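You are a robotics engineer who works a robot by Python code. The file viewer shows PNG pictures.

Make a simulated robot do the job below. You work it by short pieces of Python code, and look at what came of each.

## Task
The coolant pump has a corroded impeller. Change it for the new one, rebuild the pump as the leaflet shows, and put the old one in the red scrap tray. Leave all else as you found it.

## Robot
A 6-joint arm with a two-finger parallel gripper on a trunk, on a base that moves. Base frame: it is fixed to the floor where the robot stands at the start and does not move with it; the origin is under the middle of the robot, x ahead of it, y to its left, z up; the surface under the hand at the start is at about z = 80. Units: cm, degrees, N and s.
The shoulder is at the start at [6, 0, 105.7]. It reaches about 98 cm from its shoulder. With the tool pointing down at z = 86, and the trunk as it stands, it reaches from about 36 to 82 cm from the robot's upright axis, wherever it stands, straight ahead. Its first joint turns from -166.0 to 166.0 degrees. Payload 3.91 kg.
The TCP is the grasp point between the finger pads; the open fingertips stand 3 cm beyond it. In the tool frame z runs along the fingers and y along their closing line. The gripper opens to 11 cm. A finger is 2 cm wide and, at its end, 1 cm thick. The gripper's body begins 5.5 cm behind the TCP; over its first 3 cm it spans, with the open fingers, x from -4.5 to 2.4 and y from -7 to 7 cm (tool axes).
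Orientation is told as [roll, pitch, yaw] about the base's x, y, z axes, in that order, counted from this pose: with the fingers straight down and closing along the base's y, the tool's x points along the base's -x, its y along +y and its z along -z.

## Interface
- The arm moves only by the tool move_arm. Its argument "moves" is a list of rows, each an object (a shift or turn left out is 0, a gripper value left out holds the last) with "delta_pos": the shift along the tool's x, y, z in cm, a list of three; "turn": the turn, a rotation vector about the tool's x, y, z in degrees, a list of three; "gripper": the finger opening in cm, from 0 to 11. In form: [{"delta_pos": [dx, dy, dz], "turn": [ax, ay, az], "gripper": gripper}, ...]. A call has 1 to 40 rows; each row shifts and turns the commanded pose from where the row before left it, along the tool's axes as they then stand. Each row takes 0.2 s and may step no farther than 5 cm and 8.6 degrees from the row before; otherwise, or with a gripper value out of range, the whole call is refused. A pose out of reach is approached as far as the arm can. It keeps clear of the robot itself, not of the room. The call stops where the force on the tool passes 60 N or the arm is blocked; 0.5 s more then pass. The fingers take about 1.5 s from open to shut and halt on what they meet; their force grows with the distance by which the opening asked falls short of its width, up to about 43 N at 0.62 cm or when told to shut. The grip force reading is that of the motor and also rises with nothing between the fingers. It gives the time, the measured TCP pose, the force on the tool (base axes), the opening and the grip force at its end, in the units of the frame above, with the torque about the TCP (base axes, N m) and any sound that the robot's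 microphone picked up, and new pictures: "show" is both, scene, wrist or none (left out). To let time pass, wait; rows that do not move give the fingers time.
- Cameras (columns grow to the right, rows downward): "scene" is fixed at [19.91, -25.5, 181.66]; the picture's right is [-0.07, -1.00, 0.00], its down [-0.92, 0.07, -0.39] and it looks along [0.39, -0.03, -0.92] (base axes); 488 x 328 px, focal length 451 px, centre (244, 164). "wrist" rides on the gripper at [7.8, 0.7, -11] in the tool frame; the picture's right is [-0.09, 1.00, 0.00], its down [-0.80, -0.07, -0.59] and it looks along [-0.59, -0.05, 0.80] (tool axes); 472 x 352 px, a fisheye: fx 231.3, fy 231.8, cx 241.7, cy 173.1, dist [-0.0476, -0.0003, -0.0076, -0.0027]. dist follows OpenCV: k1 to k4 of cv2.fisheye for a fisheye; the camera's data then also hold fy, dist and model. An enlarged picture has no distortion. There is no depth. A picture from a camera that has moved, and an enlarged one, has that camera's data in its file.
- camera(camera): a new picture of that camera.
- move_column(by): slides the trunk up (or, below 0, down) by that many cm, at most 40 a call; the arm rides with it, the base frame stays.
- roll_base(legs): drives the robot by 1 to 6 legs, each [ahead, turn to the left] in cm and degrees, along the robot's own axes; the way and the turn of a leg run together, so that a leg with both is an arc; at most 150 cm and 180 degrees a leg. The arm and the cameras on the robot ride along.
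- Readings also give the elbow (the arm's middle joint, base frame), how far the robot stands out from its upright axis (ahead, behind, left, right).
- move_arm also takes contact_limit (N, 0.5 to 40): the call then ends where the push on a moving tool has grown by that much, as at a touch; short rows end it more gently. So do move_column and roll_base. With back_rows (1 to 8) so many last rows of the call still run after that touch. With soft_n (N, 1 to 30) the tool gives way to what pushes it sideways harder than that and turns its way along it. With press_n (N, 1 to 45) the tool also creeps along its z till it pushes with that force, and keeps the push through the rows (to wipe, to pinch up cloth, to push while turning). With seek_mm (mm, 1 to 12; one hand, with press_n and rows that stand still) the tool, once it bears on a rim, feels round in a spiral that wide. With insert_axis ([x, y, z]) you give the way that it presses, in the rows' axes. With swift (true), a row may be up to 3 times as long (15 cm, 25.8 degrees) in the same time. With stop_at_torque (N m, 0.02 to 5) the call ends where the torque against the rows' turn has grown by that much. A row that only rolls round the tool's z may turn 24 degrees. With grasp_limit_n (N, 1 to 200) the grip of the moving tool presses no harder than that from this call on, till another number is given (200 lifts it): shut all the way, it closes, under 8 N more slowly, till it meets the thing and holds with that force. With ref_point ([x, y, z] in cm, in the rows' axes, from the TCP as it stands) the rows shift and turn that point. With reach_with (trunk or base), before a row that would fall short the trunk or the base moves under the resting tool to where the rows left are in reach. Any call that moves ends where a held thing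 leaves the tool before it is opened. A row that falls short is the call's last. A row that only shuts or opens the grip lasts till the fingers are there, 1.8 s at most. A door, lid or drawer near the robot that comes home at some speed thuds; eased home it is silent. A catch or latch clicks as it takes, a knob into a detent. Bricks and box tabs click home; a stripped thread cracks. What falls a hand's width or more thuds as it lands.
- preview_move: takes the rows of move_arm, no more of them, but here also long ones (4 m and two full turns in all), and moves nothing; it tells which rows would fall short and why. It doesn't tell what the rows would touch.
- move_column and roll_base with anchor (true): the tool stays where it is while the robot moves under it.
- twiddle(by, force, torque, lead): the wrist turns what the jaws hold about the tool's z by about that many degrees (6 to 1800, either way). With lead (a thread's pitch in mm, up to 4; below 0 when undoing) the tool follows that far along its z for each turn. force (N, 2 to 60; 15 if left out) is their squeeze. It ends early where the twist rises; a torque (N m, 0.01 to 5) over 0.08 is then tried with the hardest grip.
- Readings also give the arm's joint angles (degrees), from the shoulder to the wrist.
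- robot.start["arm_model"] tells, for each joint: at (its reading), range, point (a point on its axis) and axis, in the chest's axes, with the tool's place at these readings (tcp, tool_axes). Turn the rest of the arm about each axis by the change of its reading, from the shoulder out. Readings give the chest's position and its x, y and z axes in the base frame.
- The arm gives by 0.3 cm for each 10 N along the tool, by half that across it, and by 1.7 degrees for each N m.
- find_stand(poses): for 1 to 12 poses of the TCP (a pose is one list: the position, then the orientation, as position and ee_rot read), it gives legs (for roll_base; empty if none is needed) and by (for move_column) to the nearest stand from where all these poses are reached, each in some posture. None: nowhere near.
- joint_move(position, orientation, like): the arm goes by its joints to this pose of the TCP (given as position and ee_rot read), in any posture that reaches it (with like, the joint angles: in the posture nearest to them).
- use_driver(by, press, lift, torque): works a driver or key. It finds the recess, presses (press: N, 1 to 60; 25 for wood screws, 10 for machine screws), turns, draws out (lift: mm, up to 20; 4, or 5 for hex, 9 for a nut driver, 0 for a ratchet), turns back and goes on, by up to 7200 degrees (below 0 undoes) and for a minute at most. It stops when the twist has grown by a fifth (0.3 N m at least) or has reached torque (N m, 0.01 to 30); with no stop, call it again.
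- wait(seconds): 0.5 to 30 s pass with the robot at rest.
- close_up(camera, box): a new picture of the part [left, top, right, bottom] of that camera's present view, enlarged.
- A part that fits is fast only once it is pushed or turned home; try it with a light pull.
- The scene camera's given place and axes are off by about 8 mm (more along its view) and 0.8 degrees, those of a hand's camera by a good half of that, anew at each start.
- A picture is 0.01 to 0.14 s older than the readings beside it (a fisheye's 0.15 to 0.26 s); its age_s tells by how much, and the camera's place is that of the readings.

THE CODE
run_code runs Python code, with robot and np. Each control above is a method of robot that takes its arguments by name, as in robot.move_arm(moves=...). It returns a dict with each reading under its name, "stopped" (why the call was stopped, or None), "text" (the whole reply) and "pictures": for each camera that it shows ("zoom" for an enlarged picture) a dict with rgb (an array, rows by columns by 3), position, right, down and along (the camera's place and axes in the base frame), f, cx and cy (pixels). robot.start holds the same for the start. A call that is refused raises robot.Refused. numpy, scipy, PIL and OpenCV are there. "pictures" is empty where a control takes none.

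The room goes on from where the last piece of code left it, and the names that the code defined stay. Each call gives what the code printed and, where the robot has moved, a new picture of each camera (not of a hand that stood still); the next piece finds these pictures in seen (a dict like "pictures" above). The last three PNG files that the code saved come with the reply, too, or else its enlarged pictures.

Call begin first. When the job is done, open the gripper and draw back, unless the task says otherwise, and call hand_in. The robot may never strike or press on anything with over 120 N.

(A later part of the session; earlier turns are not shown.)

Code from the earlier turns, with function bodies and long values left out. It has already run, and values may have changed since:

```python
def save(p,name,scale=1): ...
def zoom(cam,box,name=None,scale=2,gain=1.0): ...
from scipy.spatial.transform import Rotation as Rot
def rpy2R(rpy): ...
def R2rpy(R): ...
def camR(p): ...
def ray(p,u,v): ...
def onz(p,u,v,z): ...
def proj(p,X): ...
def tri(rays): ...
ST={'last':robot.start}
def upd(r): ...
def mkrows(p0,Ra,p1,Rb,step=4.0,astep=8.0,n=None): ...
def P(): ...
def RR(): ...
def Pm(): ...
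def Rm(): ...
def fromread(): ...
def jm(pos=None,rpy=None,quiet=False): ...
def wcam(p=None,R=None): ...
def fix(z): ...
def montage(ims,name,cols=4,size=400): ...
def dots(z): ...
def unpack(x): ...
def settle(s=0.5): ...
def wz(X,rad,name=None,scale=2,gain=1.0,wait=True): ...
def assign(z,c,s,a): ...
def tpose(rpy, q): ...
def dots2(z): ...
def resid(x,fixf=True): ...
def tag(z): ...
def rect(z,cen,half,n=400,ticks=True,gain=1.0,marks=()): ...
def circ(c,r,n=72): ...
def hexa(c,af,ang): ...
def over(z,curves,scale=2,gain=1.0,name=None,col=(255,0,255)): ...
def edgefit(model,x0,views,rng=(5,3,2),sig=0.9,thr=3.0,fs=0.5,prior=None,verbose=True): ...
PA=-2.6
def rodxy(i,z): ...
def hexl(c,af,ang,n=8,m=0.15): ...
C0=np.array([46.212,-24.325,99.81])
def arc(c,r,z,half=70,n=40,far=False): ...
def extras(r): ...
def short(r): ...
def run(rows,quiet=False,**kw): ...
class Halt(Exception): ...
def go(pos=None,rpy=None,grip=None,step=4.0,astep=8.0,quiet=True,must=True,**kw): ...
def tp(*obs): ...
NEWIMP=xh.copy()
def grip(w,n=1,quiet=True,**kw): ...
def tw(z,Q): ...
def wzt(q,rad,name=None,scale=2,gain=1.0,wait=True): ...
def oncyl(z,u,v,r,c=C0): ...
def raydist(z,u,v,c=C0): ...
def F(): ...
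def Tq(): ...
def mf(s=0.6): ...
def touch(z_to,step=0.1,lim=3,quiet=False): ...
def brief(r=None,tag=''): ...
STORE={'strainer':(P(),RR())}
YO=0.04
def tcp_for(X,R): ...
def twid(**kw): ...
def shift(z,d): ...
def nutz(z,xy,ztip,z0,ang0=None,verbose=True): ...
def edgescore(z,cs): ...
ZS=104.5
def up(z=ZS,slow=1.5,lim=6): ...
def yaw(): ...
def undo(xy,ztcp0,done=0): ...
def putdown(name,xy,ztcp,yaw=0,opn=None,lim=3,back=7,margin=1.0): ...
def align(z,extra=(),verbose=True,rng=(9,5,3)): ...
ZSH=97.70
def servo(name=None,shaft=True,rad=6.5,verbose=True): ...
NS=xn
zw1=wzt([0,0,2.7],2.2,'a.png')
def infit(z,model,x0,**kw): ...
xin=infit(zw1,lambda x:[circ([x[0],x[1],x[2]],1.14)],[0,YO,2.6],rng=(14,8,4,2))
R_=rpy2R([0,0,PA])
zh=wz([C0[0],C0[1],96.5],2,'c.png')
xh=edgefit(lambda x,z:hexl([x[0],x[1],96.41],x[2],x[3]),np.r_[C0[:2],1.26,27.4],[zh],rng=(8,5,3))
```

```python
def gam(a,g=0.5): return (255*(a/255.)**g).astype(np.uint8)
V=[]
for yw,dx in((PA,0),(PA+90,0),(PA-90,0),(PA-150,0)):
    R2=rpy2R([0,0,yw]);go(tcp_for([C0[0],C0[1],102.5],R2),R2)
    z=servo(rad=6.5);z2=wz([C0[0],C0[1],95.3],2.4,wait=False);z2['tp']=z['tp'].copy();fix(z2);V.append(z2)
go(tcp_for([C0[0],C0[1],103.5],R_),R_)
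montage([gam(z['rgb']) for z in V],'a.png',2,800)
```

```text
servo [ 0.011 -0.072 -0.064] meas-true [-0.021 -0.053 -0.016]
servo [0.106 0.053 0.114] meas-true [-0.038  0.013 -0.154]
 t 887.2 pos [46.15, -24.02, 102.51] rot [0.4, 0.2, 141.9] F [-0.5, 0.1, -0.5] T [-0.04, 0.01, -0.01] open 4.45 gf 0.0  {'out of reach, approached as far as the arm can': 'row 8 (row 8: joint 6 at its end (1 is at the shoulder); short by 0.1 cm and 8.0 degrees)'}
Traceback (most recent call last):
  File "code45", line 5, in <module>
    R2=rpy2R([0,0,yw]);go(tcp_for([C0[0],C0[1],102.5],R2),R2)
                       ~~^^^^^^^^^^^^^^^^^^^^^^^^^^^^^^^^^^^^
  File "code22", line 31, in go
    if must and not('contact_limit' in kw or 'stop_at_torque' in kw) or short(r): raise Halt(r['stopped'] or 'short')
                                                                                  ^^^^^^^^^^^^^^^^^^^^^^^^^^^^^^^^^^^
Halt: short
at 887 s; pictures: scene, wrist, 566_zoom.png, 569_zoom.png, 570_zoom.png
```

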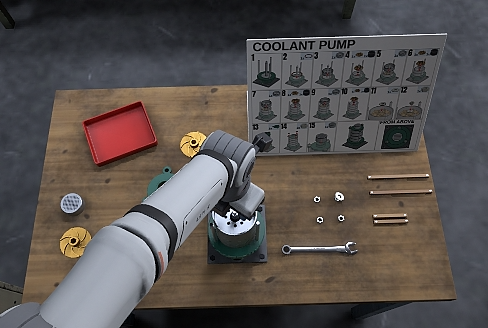

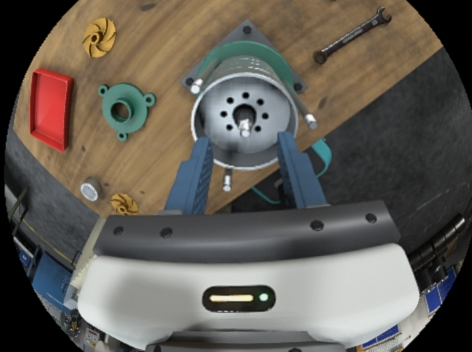

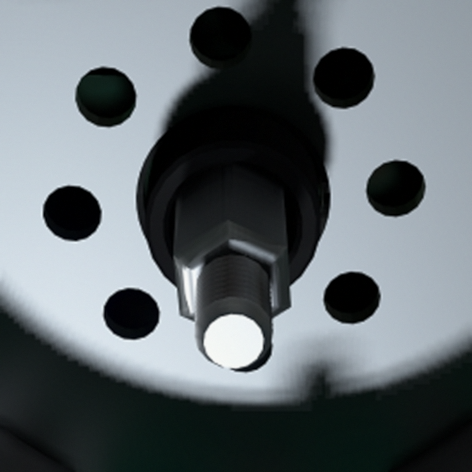

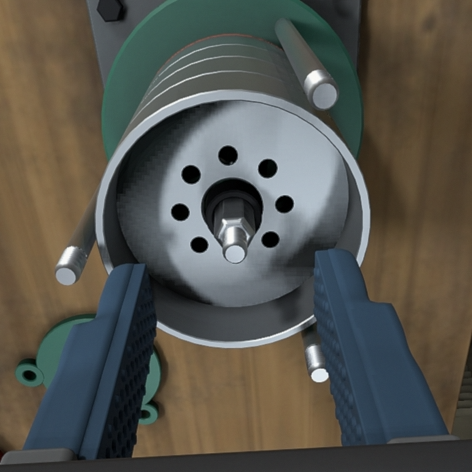

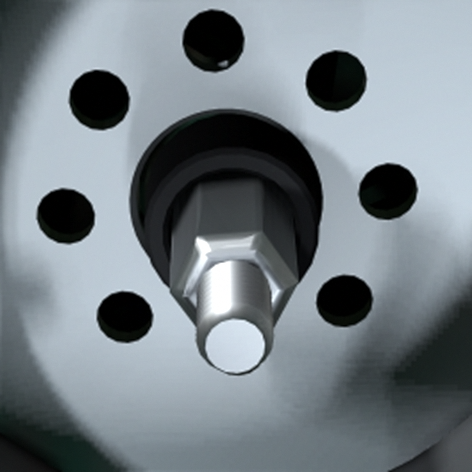

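```python
_go=go
def uw(y): return y-360 if y>150 else y
def go(pos=None,rpy=None,grip=None,**kw):
    if rpy is not None:
        e1=R2rpy(rpy) if np.ndim(rpy)==2 else np.array(rpy,float);e0=R2rpy(RR())
        y0,y1=uw(e0[2]),uw(e1[2])
        if abs(y1-y0)>150:
            p1=P() if pos is None else np.array(pos,float)
            _go((P()+p1)/2,[(e0[0]+e1[0])/2,(e0[1]+e1[1])/2,(y0+y1)/2],grip=grip,**kw);pos=p1
    return _go(pos,rpy,grip=grip,**kw)
for yw in(PA-90,PA-150):
    R2=rpy2R([0,0,yw]);go(tcp_for([C0[0],C0[1],102.5],R2),R2);jm(quiet=True)
    z=servo(rad=6.5);z2=wz([C0[0],C0[1],95.3],2.4,wait=False);z2['tp']=z['tp'].copy();fix(z2);V.append(z2)
go(tcp_for([C0[0],C0[1],103.5],R_),R_);jm()
for z in V: z['rgb0']=z['rgb'];z['rgb']=gam(z['rgb'])
xs=edgefit(lambda x,z:[arc(x[:3],x[3],z,100)],np.r_[C0[:2],94.8,0.95],V,rng=(6,4,2))
xo=edgefit(lambda x,z:[arc(x[:3],x[3],z,100)],np.r_[C0[:2],93.85,1.15],V,rng=(8,4,2))
montage([over(z,[circ(xs[:3],xs[3]),circ(xo[:3],xo[3]),hexa([C0[0],C0[1],96.2],1.2,PA+30)]) for z in V],'a.png',2,800)
```

```text
servo [0.034 0.14  0.   ] meas-true [ 0.084 -0.147 -0.16 ]
servo [0.03  0.148 0.086] meas-true [-0.054 -0.098 -0.106]
 t 902.9 pos [46.26, -24.35, 103.29] rot [0.0, -0.1, -2.6] F [-0.5, -0.3, 0.8] T [-0.01, -0.01, -0.01] open 4.45 gf 0.1  
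fit [ 46.224 -24.32   94.763   0.995] n 143 med 0.3
fit [ 46.283 -24.317  93.902   1.134] n 158 med 0.25
at 903 s; pictures: scene, wrist, a.png
```

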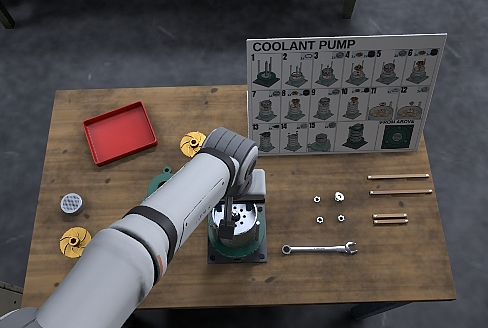

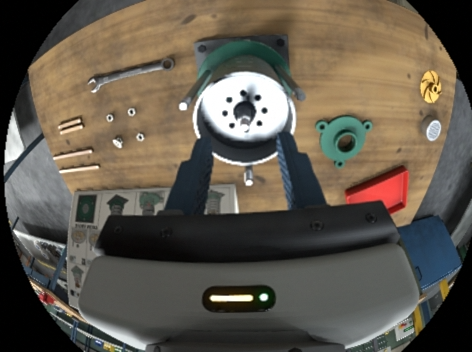

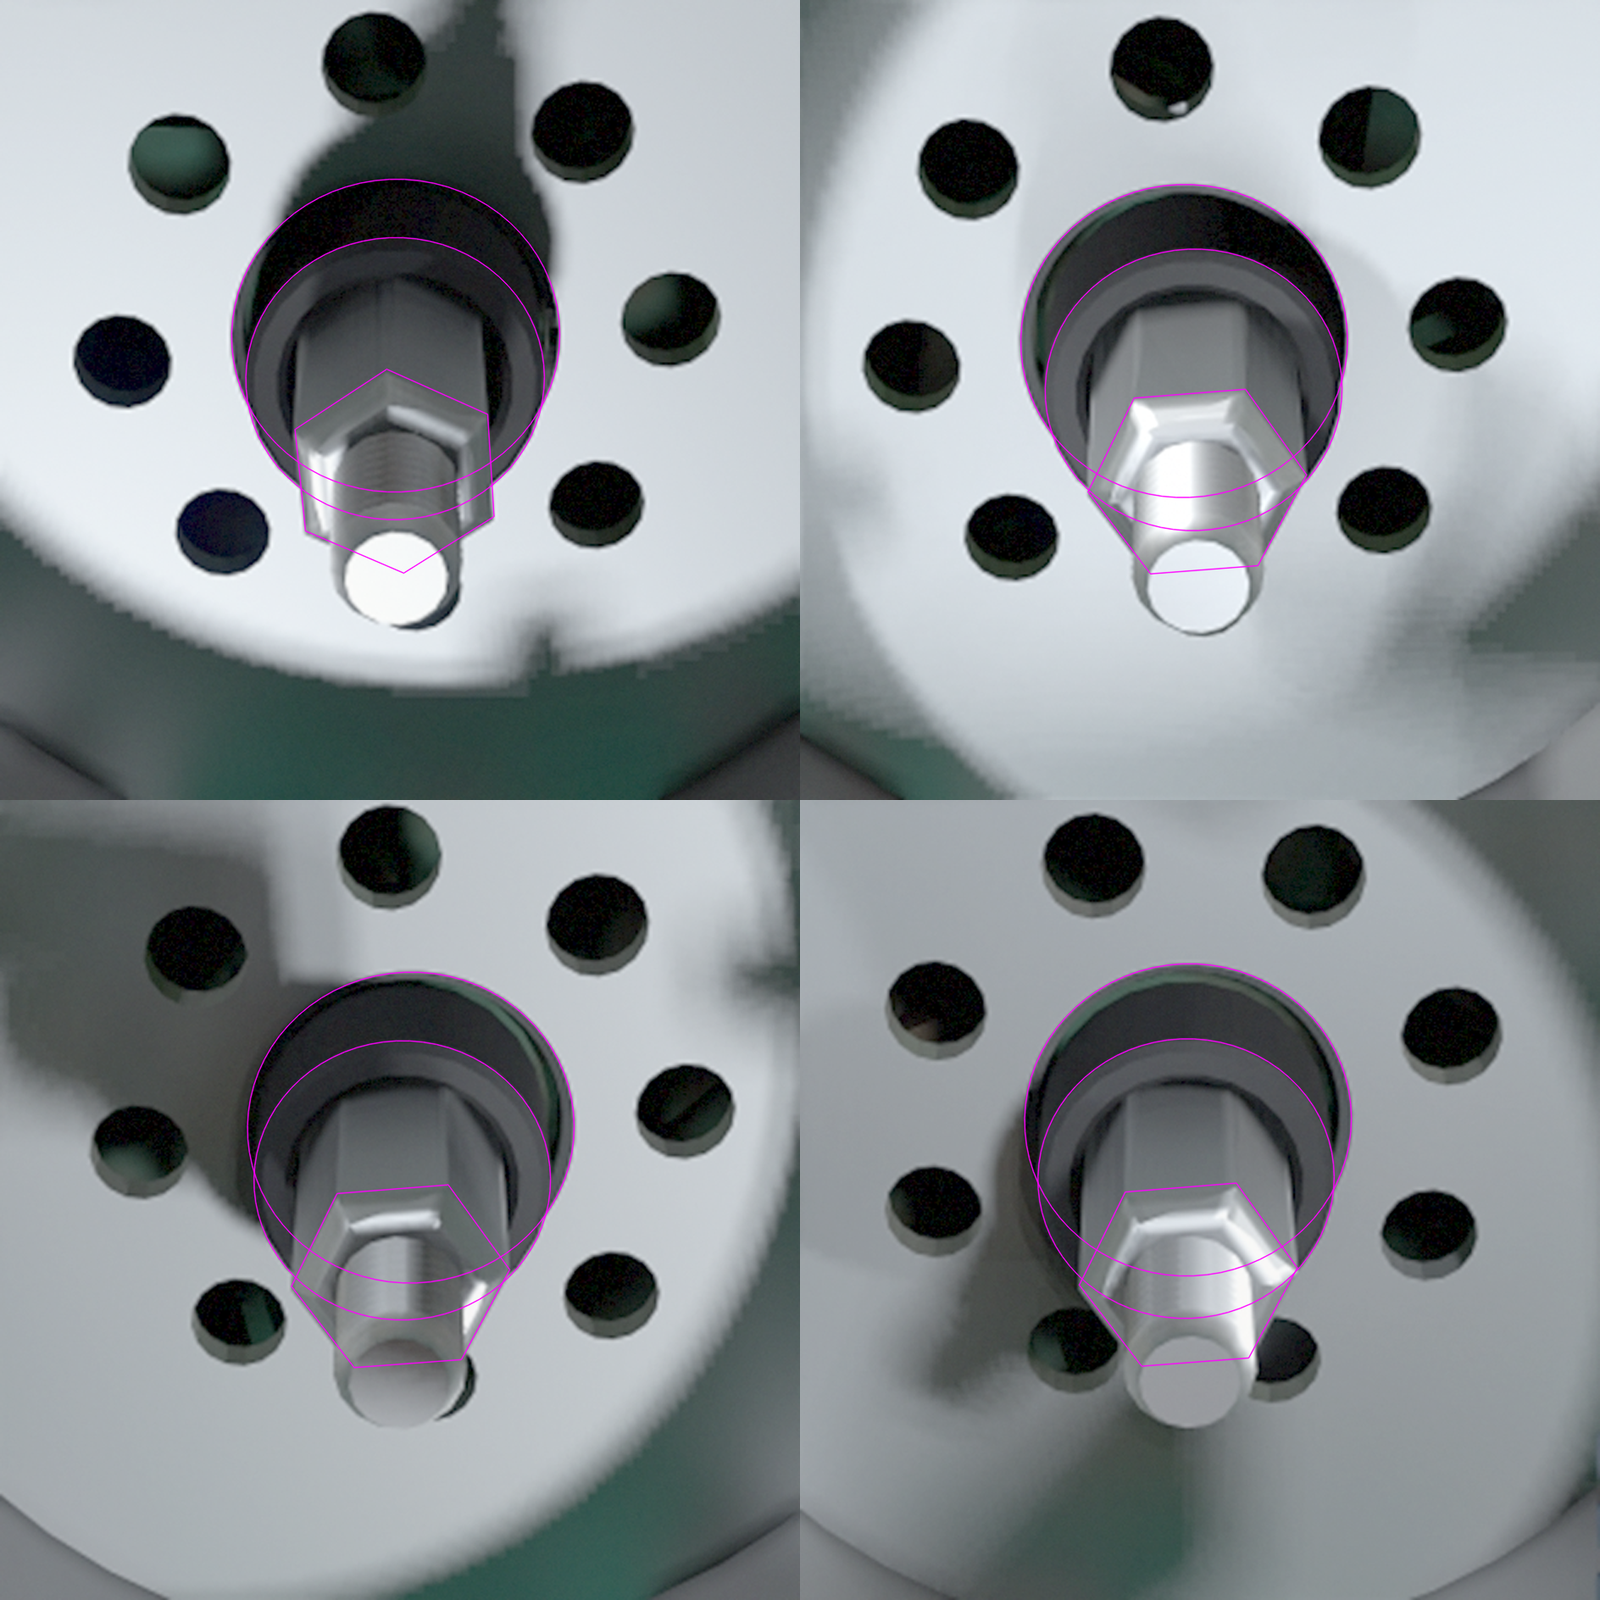

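```python
def release(opn,soft=True):
    if soft:
        grip(0,grasp_limit_n=6);grip(0,n=2,grasp_limit_n=2)
    grip(opn,grasp_limit_n=200)
def putdown(name,xy,ztcp,yaw=0,opn=None,lim=3,back=7,margin=1.0,soft=True):
    R_=rpy2R([0,0,yaw])
    go([xy[0],xy[1],P()[2]],R_);go([xy[0],xy[1],ztcp+margin]);jm(quiet=True)
    ok=touch(ztcp-0.5,step=0.08,lim=lim)
    if not ok: raise Halt('no touch')
    STORE[name]=(P(),RR(),ST['last']['opening'])
    release(opn if opn else min(11,ST['last']['opening']+1.0),soft)
    go(P()+[0,0,1.5],step=0.5);go(P()+[0,0,back-1.5])
RP=rpy2R([0,0,PA])
def over_pump(z=103.5,g=None,R=None,name=None,look=True):
    R=RP if R is None else R
    if P()[2]<z-0.01: go([P()[0],P()[1],z])
    go(tcp_for([C0[0],C0[1],max(z,P()[2])],R),R,grip=g);go(tcp_for([C0[0],C0[1],z],R));jm(quiet=True)
    if look: return servo(name)
def take(xy,ztcp,force,zpre=None,zup=105.5,slow=3.0,R=None):
    R=RR() if R is None else R
    go(tcp_for([xy[0],xy[1],zpre or ztcp+2],R),R,step=1.0,contact_limit=5)
    if ST['last']['stopped'] or touch(ztcp,step=0.2,lim=4): raise Halt('touched on the way down')
    grip(0,grasp_limit_n=force);settle();brief(tag='gripped')
    go(P()+[0,0,0.2]);f=mf();print('lift',f,extras(ST['last']))
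    if abs(f[2])>15: raise Halt('stuck')
    up(z=zup,slow=slow)
grip(3.0);servo()
take(C0,97.08,20,zpre=101,slow=4.2)
zs_=wzt([0,0,2.7],2.2,'a.png',gain=1.8);brief()
putdown('sp4',(41,-6),83.35,yaw=PA)
wz([41,-6,80.5],2.5,'b.png',gain=1.5)
z=over_pump(103.5,10.2,name='c.png')
```

```text
servo [ 0.033  0.011 -0.011] meas-true [ 0.027  0.004 -0.229]
gripped t 911.6 pos [46.23, -24.35, 97.06] rot [0.0, 0.0, -2.6] F [-0.5, 0.8, 0.9] T [0.02, 0.02, 0.0] open 1.91 gf 17.2  {'mean force': [0.08, -0.01, 0.78]}
lift [ 1.09 -0.73 -0.02] {'mean force': [1.09, -0.73, -0.02]}
 t 917.9 pos [46.06, -24.17, 105.46] rot [0.0, -0.1, -2.6] F [-0.8, -0.5, 0.1] T [0.0, -0.01, -0.03] open 1.91 gf 16.6  {'mean force': [-0.21, -0.05, 0.31]}
 t 925.3 pos [40.98, -5.96, 83.33] rot [0.0, 0.1, -2.7] F [0.5, -0.1, 1.3] T [-0.02, 0.02, 0.01] open 1.91 gf 21.0 STOP: stopped in row 15: the force on the tool changed by as much as was asked; the commanded po 
servo [-0.005  0.112  0.048] meas-true [-0.045 -0.047 -0.068]
at 934 s; pictures: scene, wrist, a.png, b.png, c.png
```

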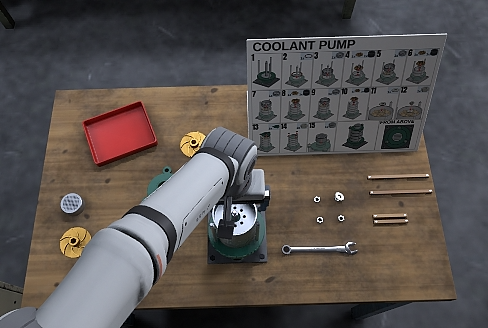

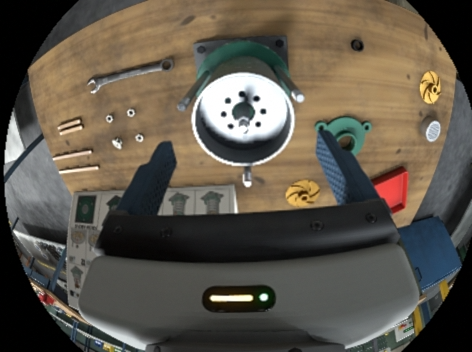

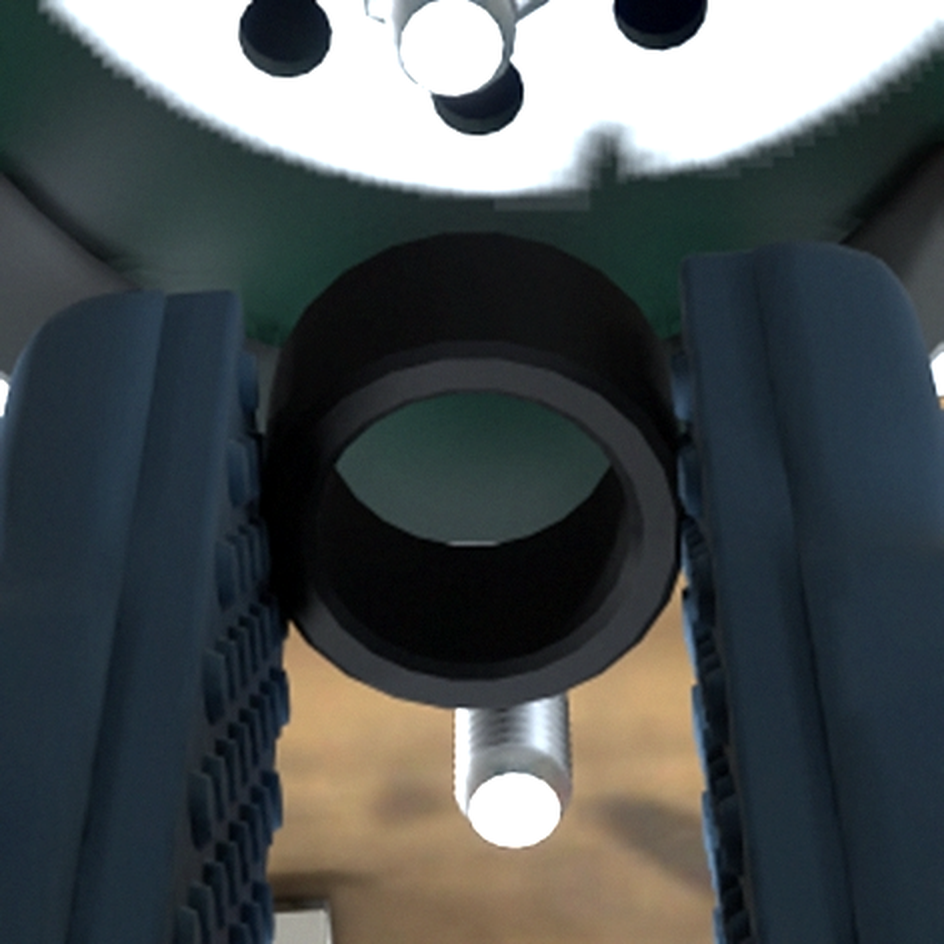

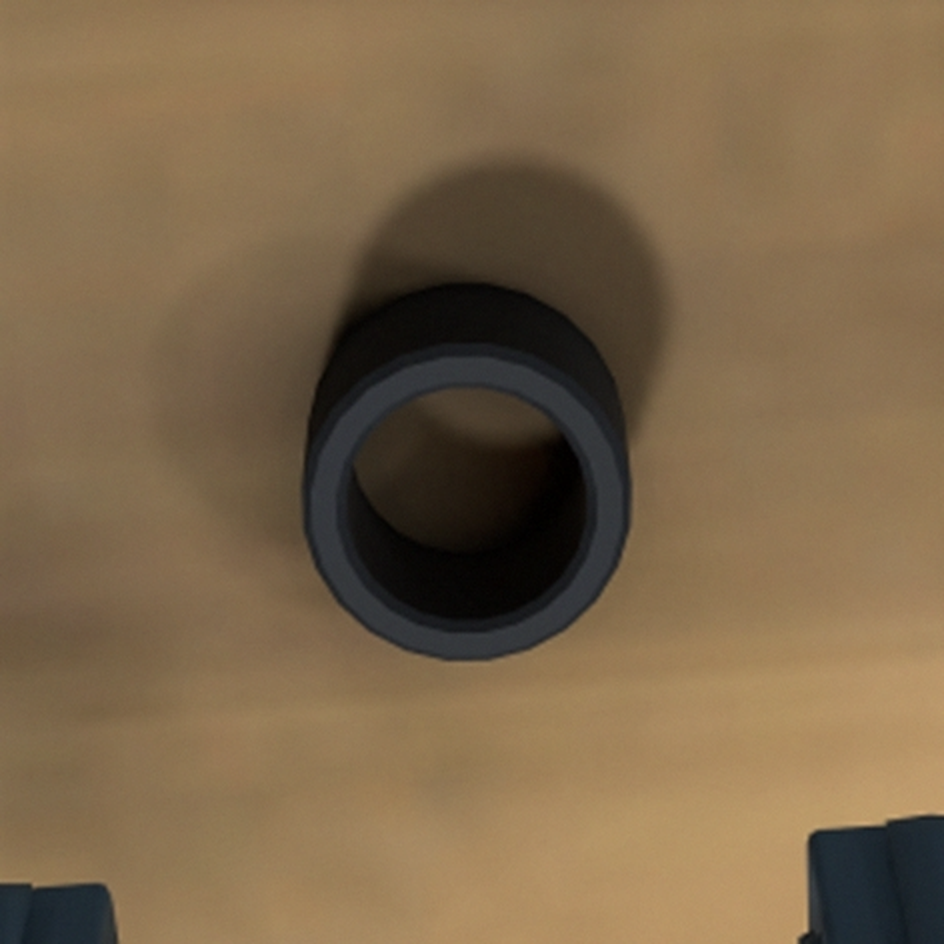

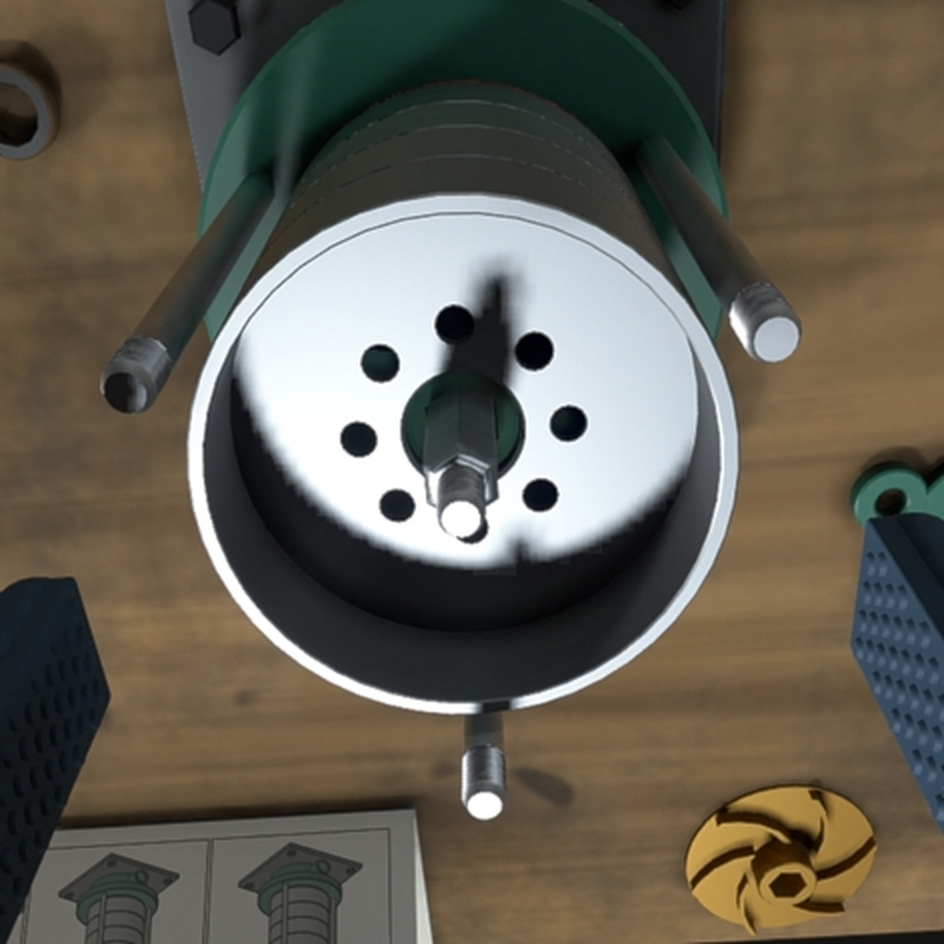

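```python
xr=edgefit(lambda x,z:[circ([x[0],x[1],96.4],x[2])],np.r_[46.3,-24.33,4.21],[z],rng=(5,3,2))
take(xr,97.5,200,zpre=101,slow=5.0,zup=106)
print(mf());zk=wzt([0,0,2.5],5.5,'a.png')
putdown('cas4',(48,1),83.78,yaw=PA,lim=4,margin=1.2,soft=False,opn=10.2)
z=over_pump(103.5,5,name='b.png')
zh=wz([C0[0],C0[1],93],4.2,'c.png',gain=1.3)
```

```text
fit [ 46.29  -24.332   4.207] n 72 med 0.24
gripped t 941.1 pos [46.37, -24.5, 97.43] rot [-0.2, 0.2, -2.5] F [-0.4, -0.1, 1.0] T [-0.04, -0.02, -0.02] open 8.95 gf 42.8  {'mean force': [-0.47, -0.12, 0.87]}
lift [-0.39  0.12 -2.69] {'mean force': [-0.39, 0.12, -2.69]}
[ 0.17 -0.33 -3.01]
 t 956.5 pos [48.1, 1.02, 83.93] rot [-0.2, 0.2, -2.5] F [-0.8, -1.3, -1.1] T [0.07, -0.11, 0.0] open 8.95 gf 43.2 STOP: stopped in row 17: the force on the tool changed by as much as was asked; the commanded po 
servo [ 0.033 -0.02   0.001] meas-true [ 0.047  0.045 -0.141]
at 964 s; pictures: scene, wrist, a.png, b.png, c.png
```

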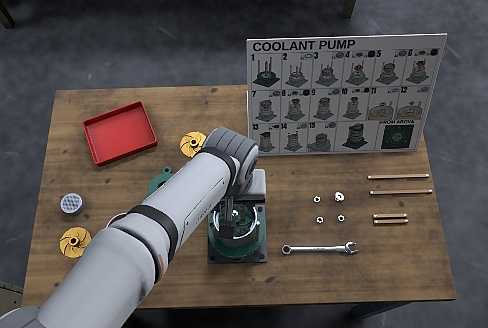

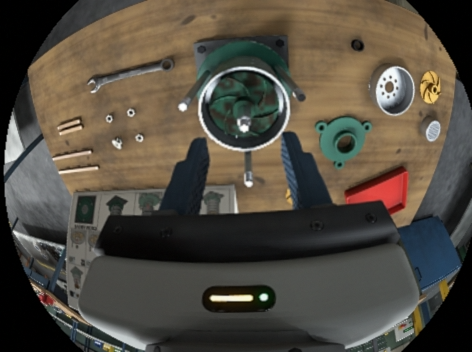

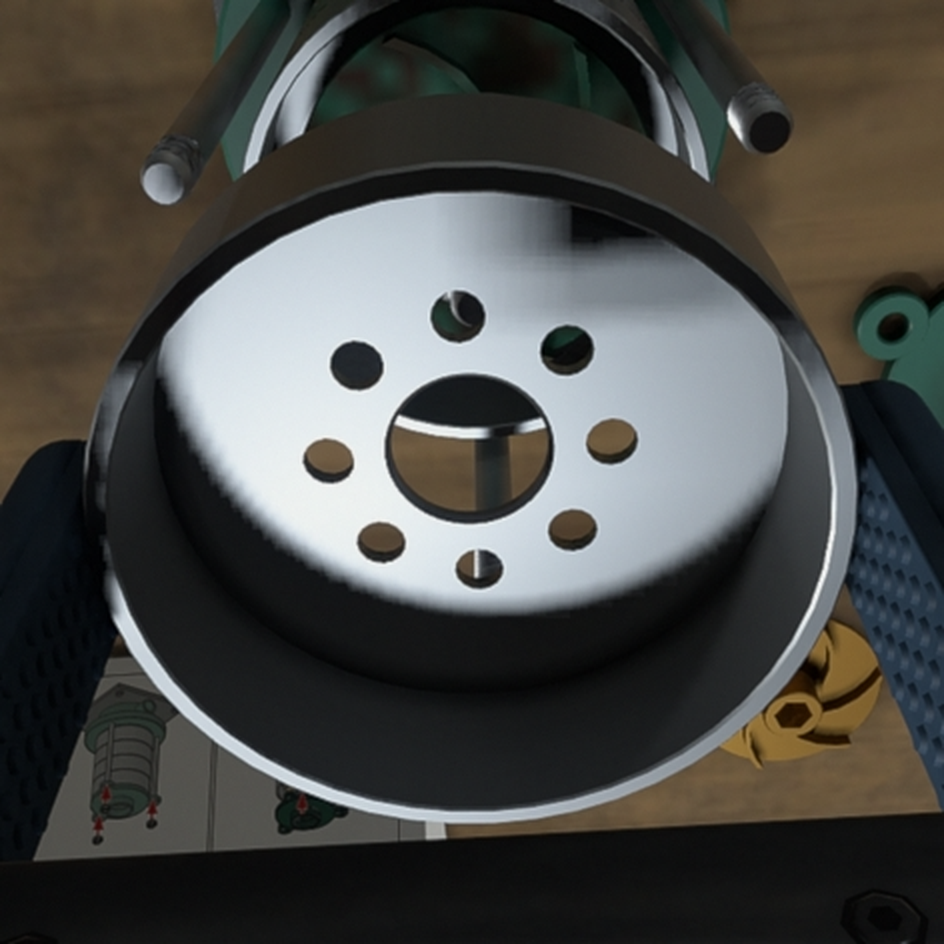

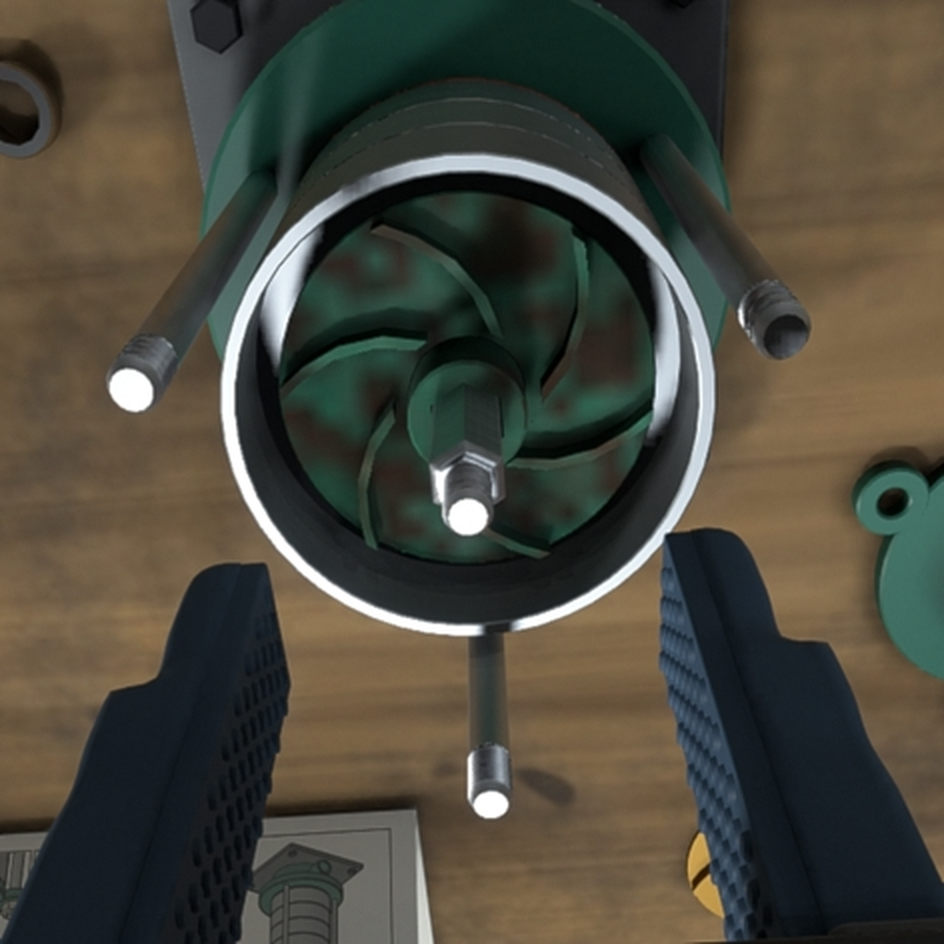

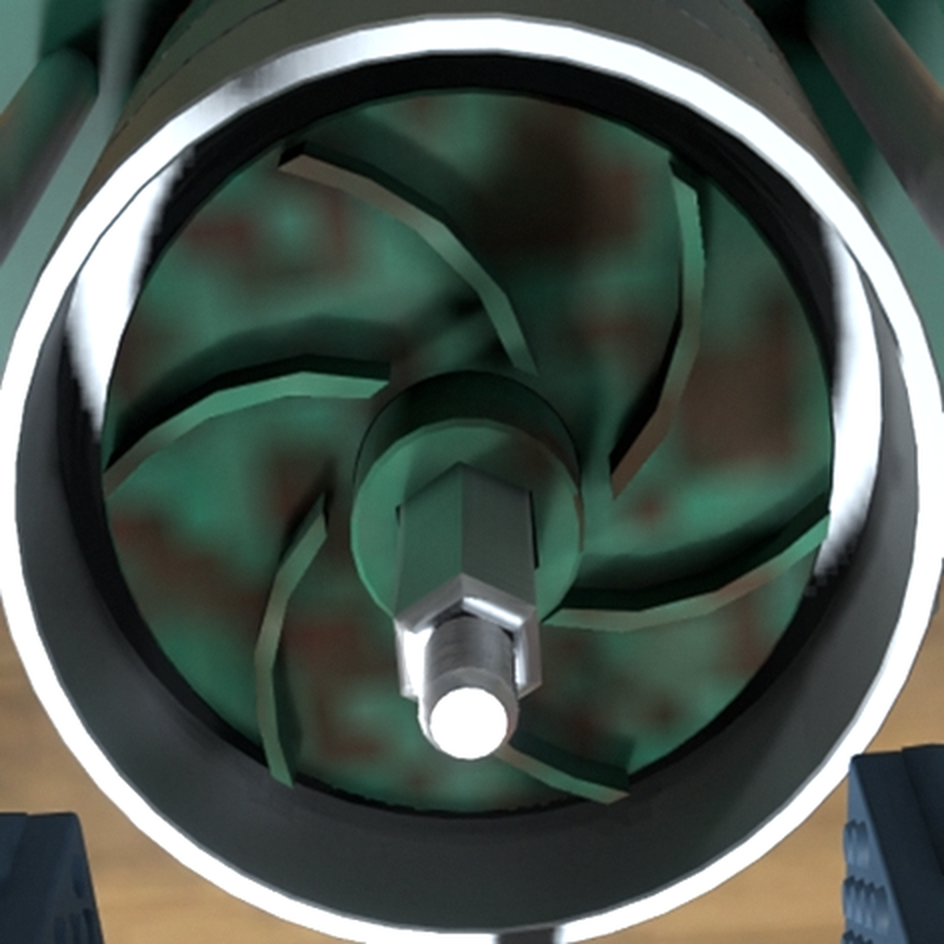

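```python
zh['tp']=z['tp'].copy();fix(zh)
x3=edgefit(lambda x,z:[arc(x[:3],3.565,z,179)],np.r_[C0[:2],92.26],[zh],rng=(6,4,2))
xr3=edgefit(lambda x,z:[circ(x[:3],4.21)],np.r_[C0[:2],93.63],[z],rng=(6,4,2))
REF3=(z,zh)
grip(3.2)
take(C0,95.91,200,zpre=101,slow=6.0,zup=106)
print(mf());zk=wzt([0,0,3],4.5,'a.png',gain=1.3)
go([58,-8,106]);go([70,1,100]);
zt=wz([74,3.5,80],12,'b.png')
```

```text
fit [ 46.234 -24.317  92.231] n 39 med 0.43
fit [ 46.283 -24.333  93.601] n 71 med 0.23
 t 972.0 pos [46.26, -24.26, 95.72] rot [0.1, 0.2, -2.5] F [0.9, -0.6, 0.2] T [-0.01, -0.01, -0.01] open 3.24 gf 0.4 STOP: stopped in row 26: the force on the tool changed by as much as was asked; the commanded po 
Traceback (most recent call last):
  File "code49", line 7, in <module>
    take(C0,95.91,200,zpre=101,slow=6.0,zup=106)
    ~~~~^^^^^^^^^^^^^^^^^^^^^^^^^^^^^^^^^^^^^^^^
  File "code47", line 23, in take
    if ST['last']['stopped'] or touch(ztcp,step=0.2,lim=4): raise Halt('touched on the way down')
                                                            ^^^^^^^^^^^^^^^^^^^^^^^^^^^^^^^^^^^^^
Halt: touched on the way down
at 972 s; pictures: scene, wrist
```

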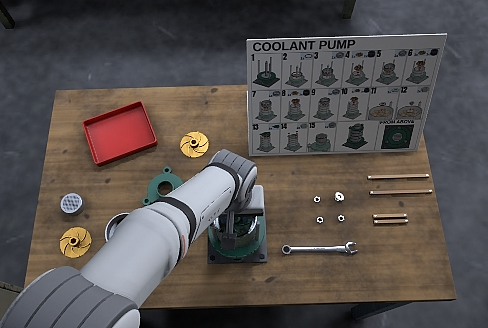

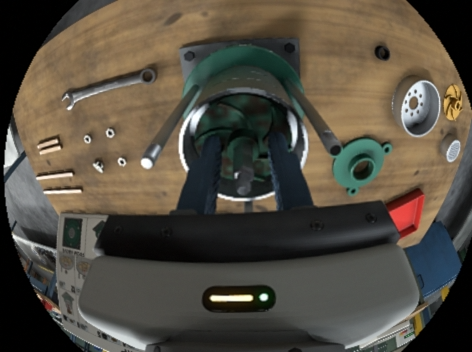

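```python
go(P()+[0,0,0.2]);print(mf(),Pm())
grip(0,grasp_limit_n=200);settle();brief(tag='gripped')
for i in range(2):
    go(P()+[0,0,0.15]);f=mf();print('lift',f,extras(ST['last']))
    if abs(f[2])>15: raise Halt('stuck')
up(z=106,slow=6.0)
print(mf());zk=wzt([0,0,3],4.5,'a.png',gain=1.3)
go([58,-8,106]);go([69,1,98]);
zt=wz([74,3.5,80],12,'b.png')
```

```text
[-0.06  0.16 -0.2 ] [ 46.13 -24.32  96.02]
gripped t 974.4 pos [46.14, -24.43, 95.92] rot [0.0, 0.2, -2.5] F [0.5, -2.4, 1.3] T [-0.07, 0.03, 0.01] open 2.08 gf 43.5  {'mean force': [-0.22, -2.02, 0.38]}
lift [ 1.52 -3.75 -2.64] {'mean force': [1.52, -3.75, -2.64]}
lift [-0.68 -3.53 -2.27] {'mean force': [-0.68, -3.53, -2.27]}
[-0.11  0.03 -1.04]
at 987 s; pictures: scene, wrist, a.png, b.png
```

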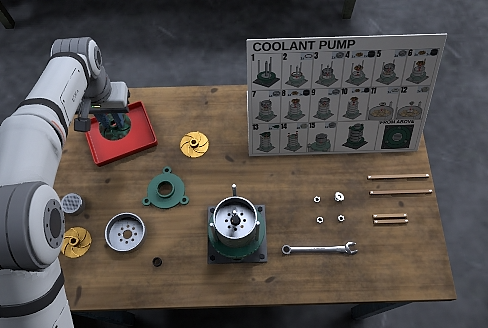

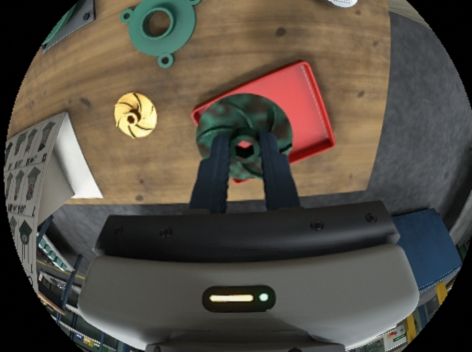

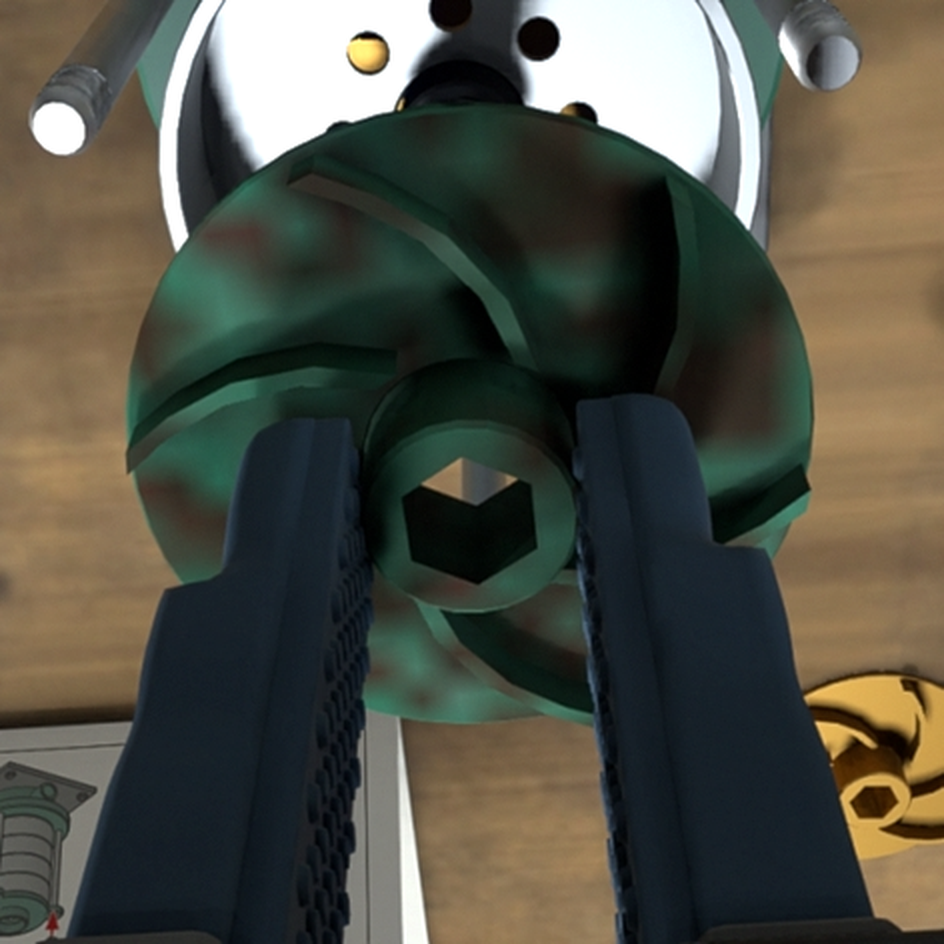

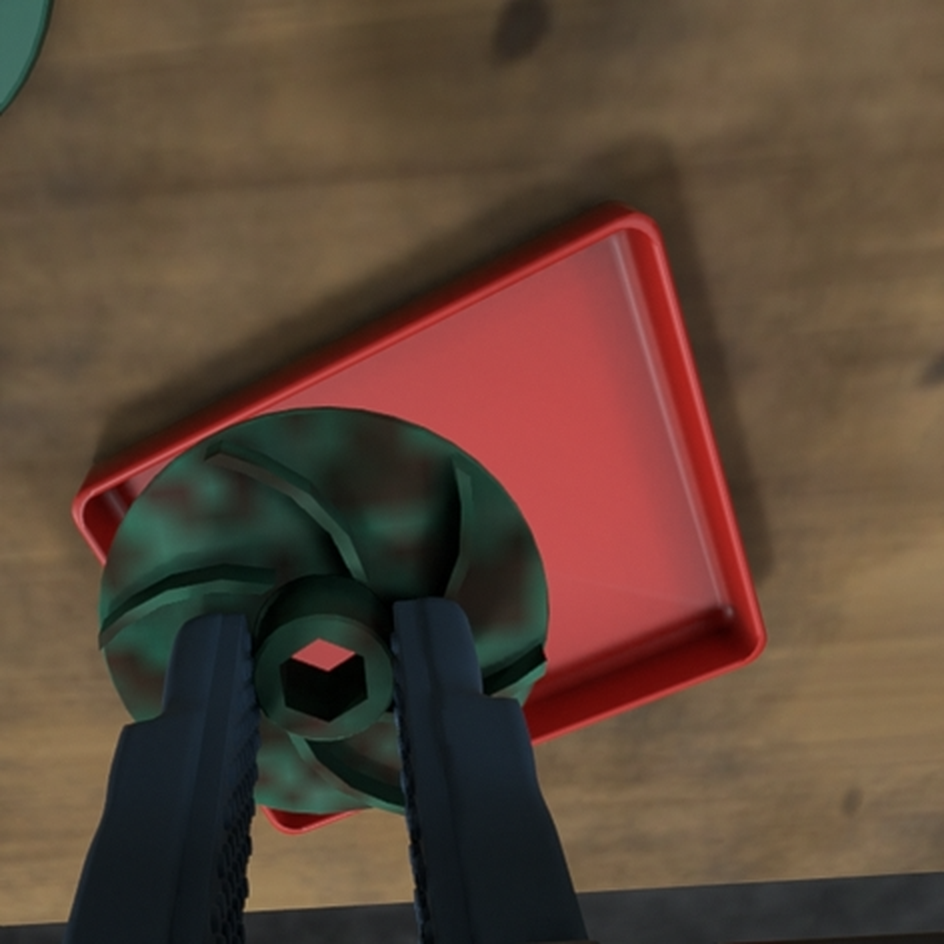

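```python
putdown('old',(73.8,3.5),84.1,yaw=PA,lim=4,margin=1.3,back=12)
wz([74,3.5,80],11,'a.png')
# the new one: turn the hand so that the bore's flats face the fingers as on the shaft
yw=NEWIMP[4]+30   # bore normal - 30 (mod 60)
Rn=rpy2R([0,0,yw]);print(yw)
go([NEWIMP[0],NEWIMP[1],96],Rn,grip=3.2);go([NEWIMP[0],NEWIMP[1],88.5]);jm()
zn=wz([NEWIMP[0],NEWIMP[1],81],4.2,'b.png')
xn=edgefit(lambda x,z:hexl([x[0],x[1],81.5],1.26,x[2])+[circ([x[0],x[1],80.11],3.565)],[NEWIMP[0],NEWIMP[1],NEWIMP[4]],[zn],rng=(8,5,3))
```

```text
t 994.2 pos [73.81, 3.54, 84.39] rot [0.1, 0.0, -2.5] F [0.4, 0.2, 0.2] T [0.0, 0.07, -0.05] open 2.08 gf 42.8 STOP: stopped in row 16: the force on the tool changed by as much as was asked; the commanded po 
22.979897448517335
 t 1002.0 pos [70.05, -15.23, 88.51] rot [0.0, 0.0, 23.1] F [-0.8, -0.5, 0.2] T [0.0, -0.04, -0.03] open 3.25 gf 0.1  
fit [ 70.069 -15.156  -7.05 ] n 109 med 0.49
at 1002 s; pictures: scene, wrist, a.png, b.png
```

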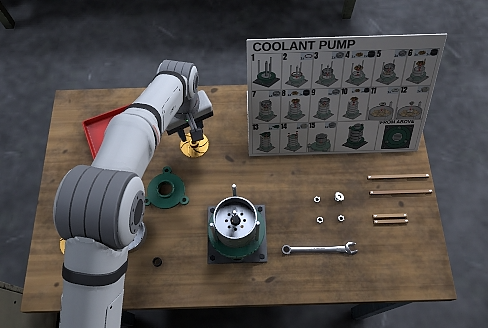

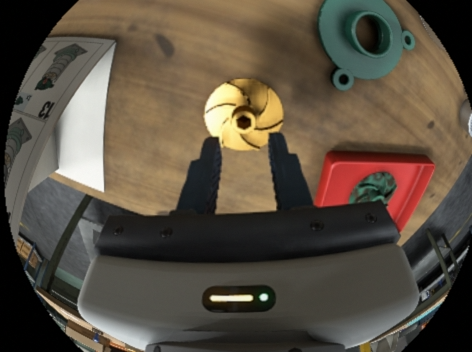

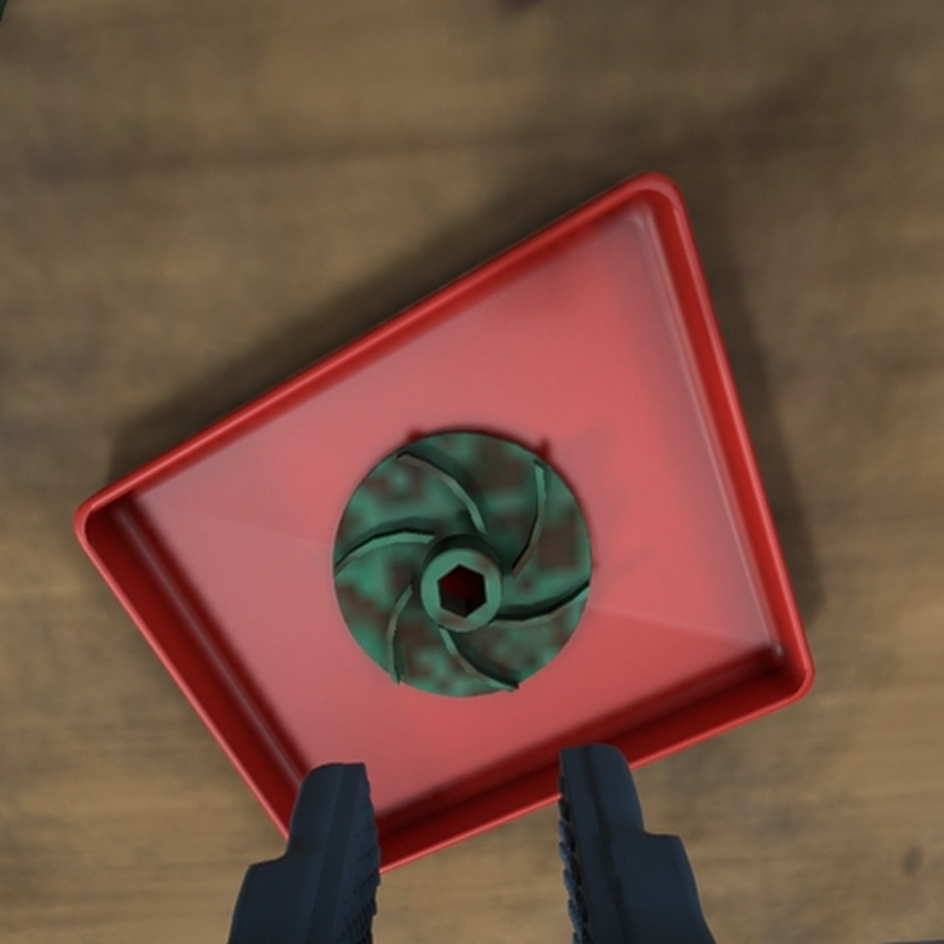

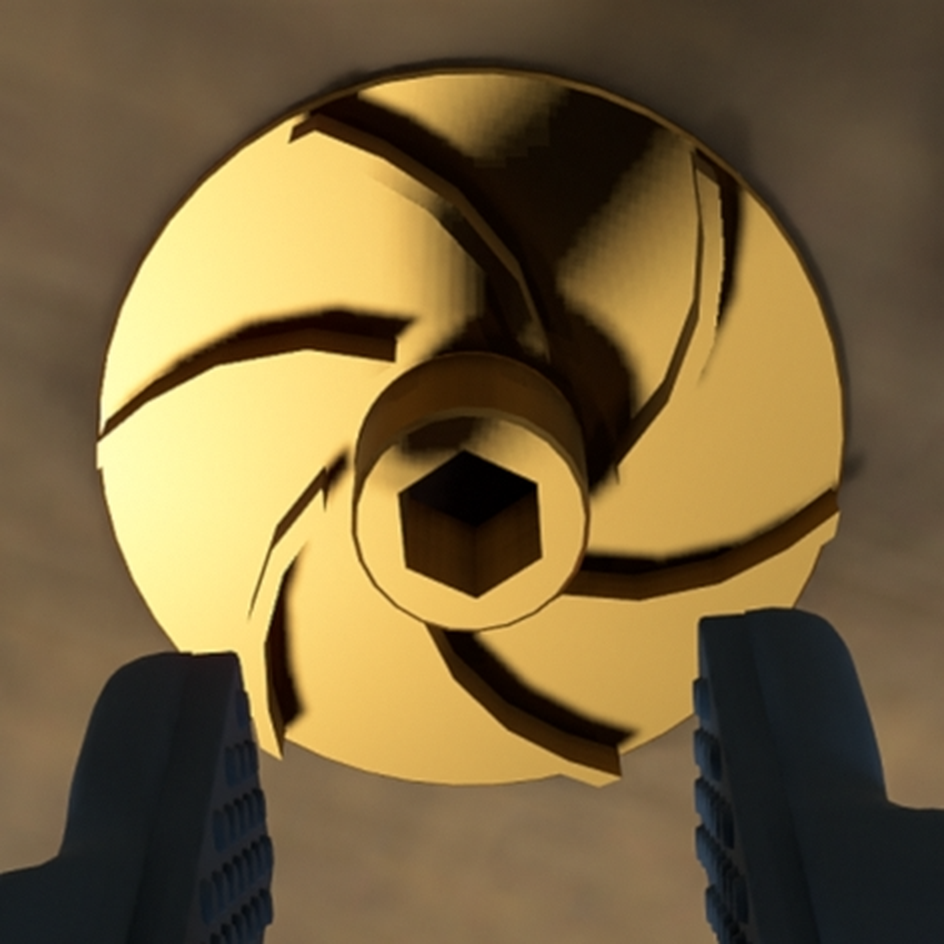

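```python
take(xn,83.85,200,zpre=86,slow=1.0,zup=95)
go([60,-12,106],RP);
def tilt(m,c,ax,ay):
    return (m-c)@Rot.from_rotvec([ax,ay,0],degrees=True).as_matrix().T+c
def imp_inhand(name=None,x0=(0,YO,2.35,30,0,0)):
    z=wzt([0,0,3],4.5)
    def model(x):
        c=np.array(x[:3]);d=circ([x[0],x[1],x[2]+1.39],3.565,72)
        cs=hexl(c,1.26,x[3])+[np.vstack([d[56:],d[:17]]),d[31:42],circ(c,1.035,36)[9:28]]
        return [tilt(m,c,x[4],x[5]) for m in cs]
    x=infit(z,model,x0,rng=(10,6,3,2),prior=[1,1,0.15,20,2,2])
    if name: over(z,[tw(z,m) for m in model(x)],name=name)
    return x
xi=imp_inhand('a.png');print(mf())
```

```text
gripped t 1008.0 pos [70.04, -15.11, 83.77] rot [0.0, 0.0, 23.1] F [0.2, 0.5, 1.0] T [-0.02, -0.02, 0.0] open 2.1 gf 43.5  {'mean force': [0.13, -0.23, 1.15]}
lift [-0.02 -0.23 -1.08] {'mean force': [-0.02, -0.23, -1.08]}
fit [ 0.043  0.037  2.297 29.847  0.314  0.002] n 109 med 0.16
[ 0.41  0.52 -1.1 ]
at 1015 s; pictures: scene, wrist, a.png
```

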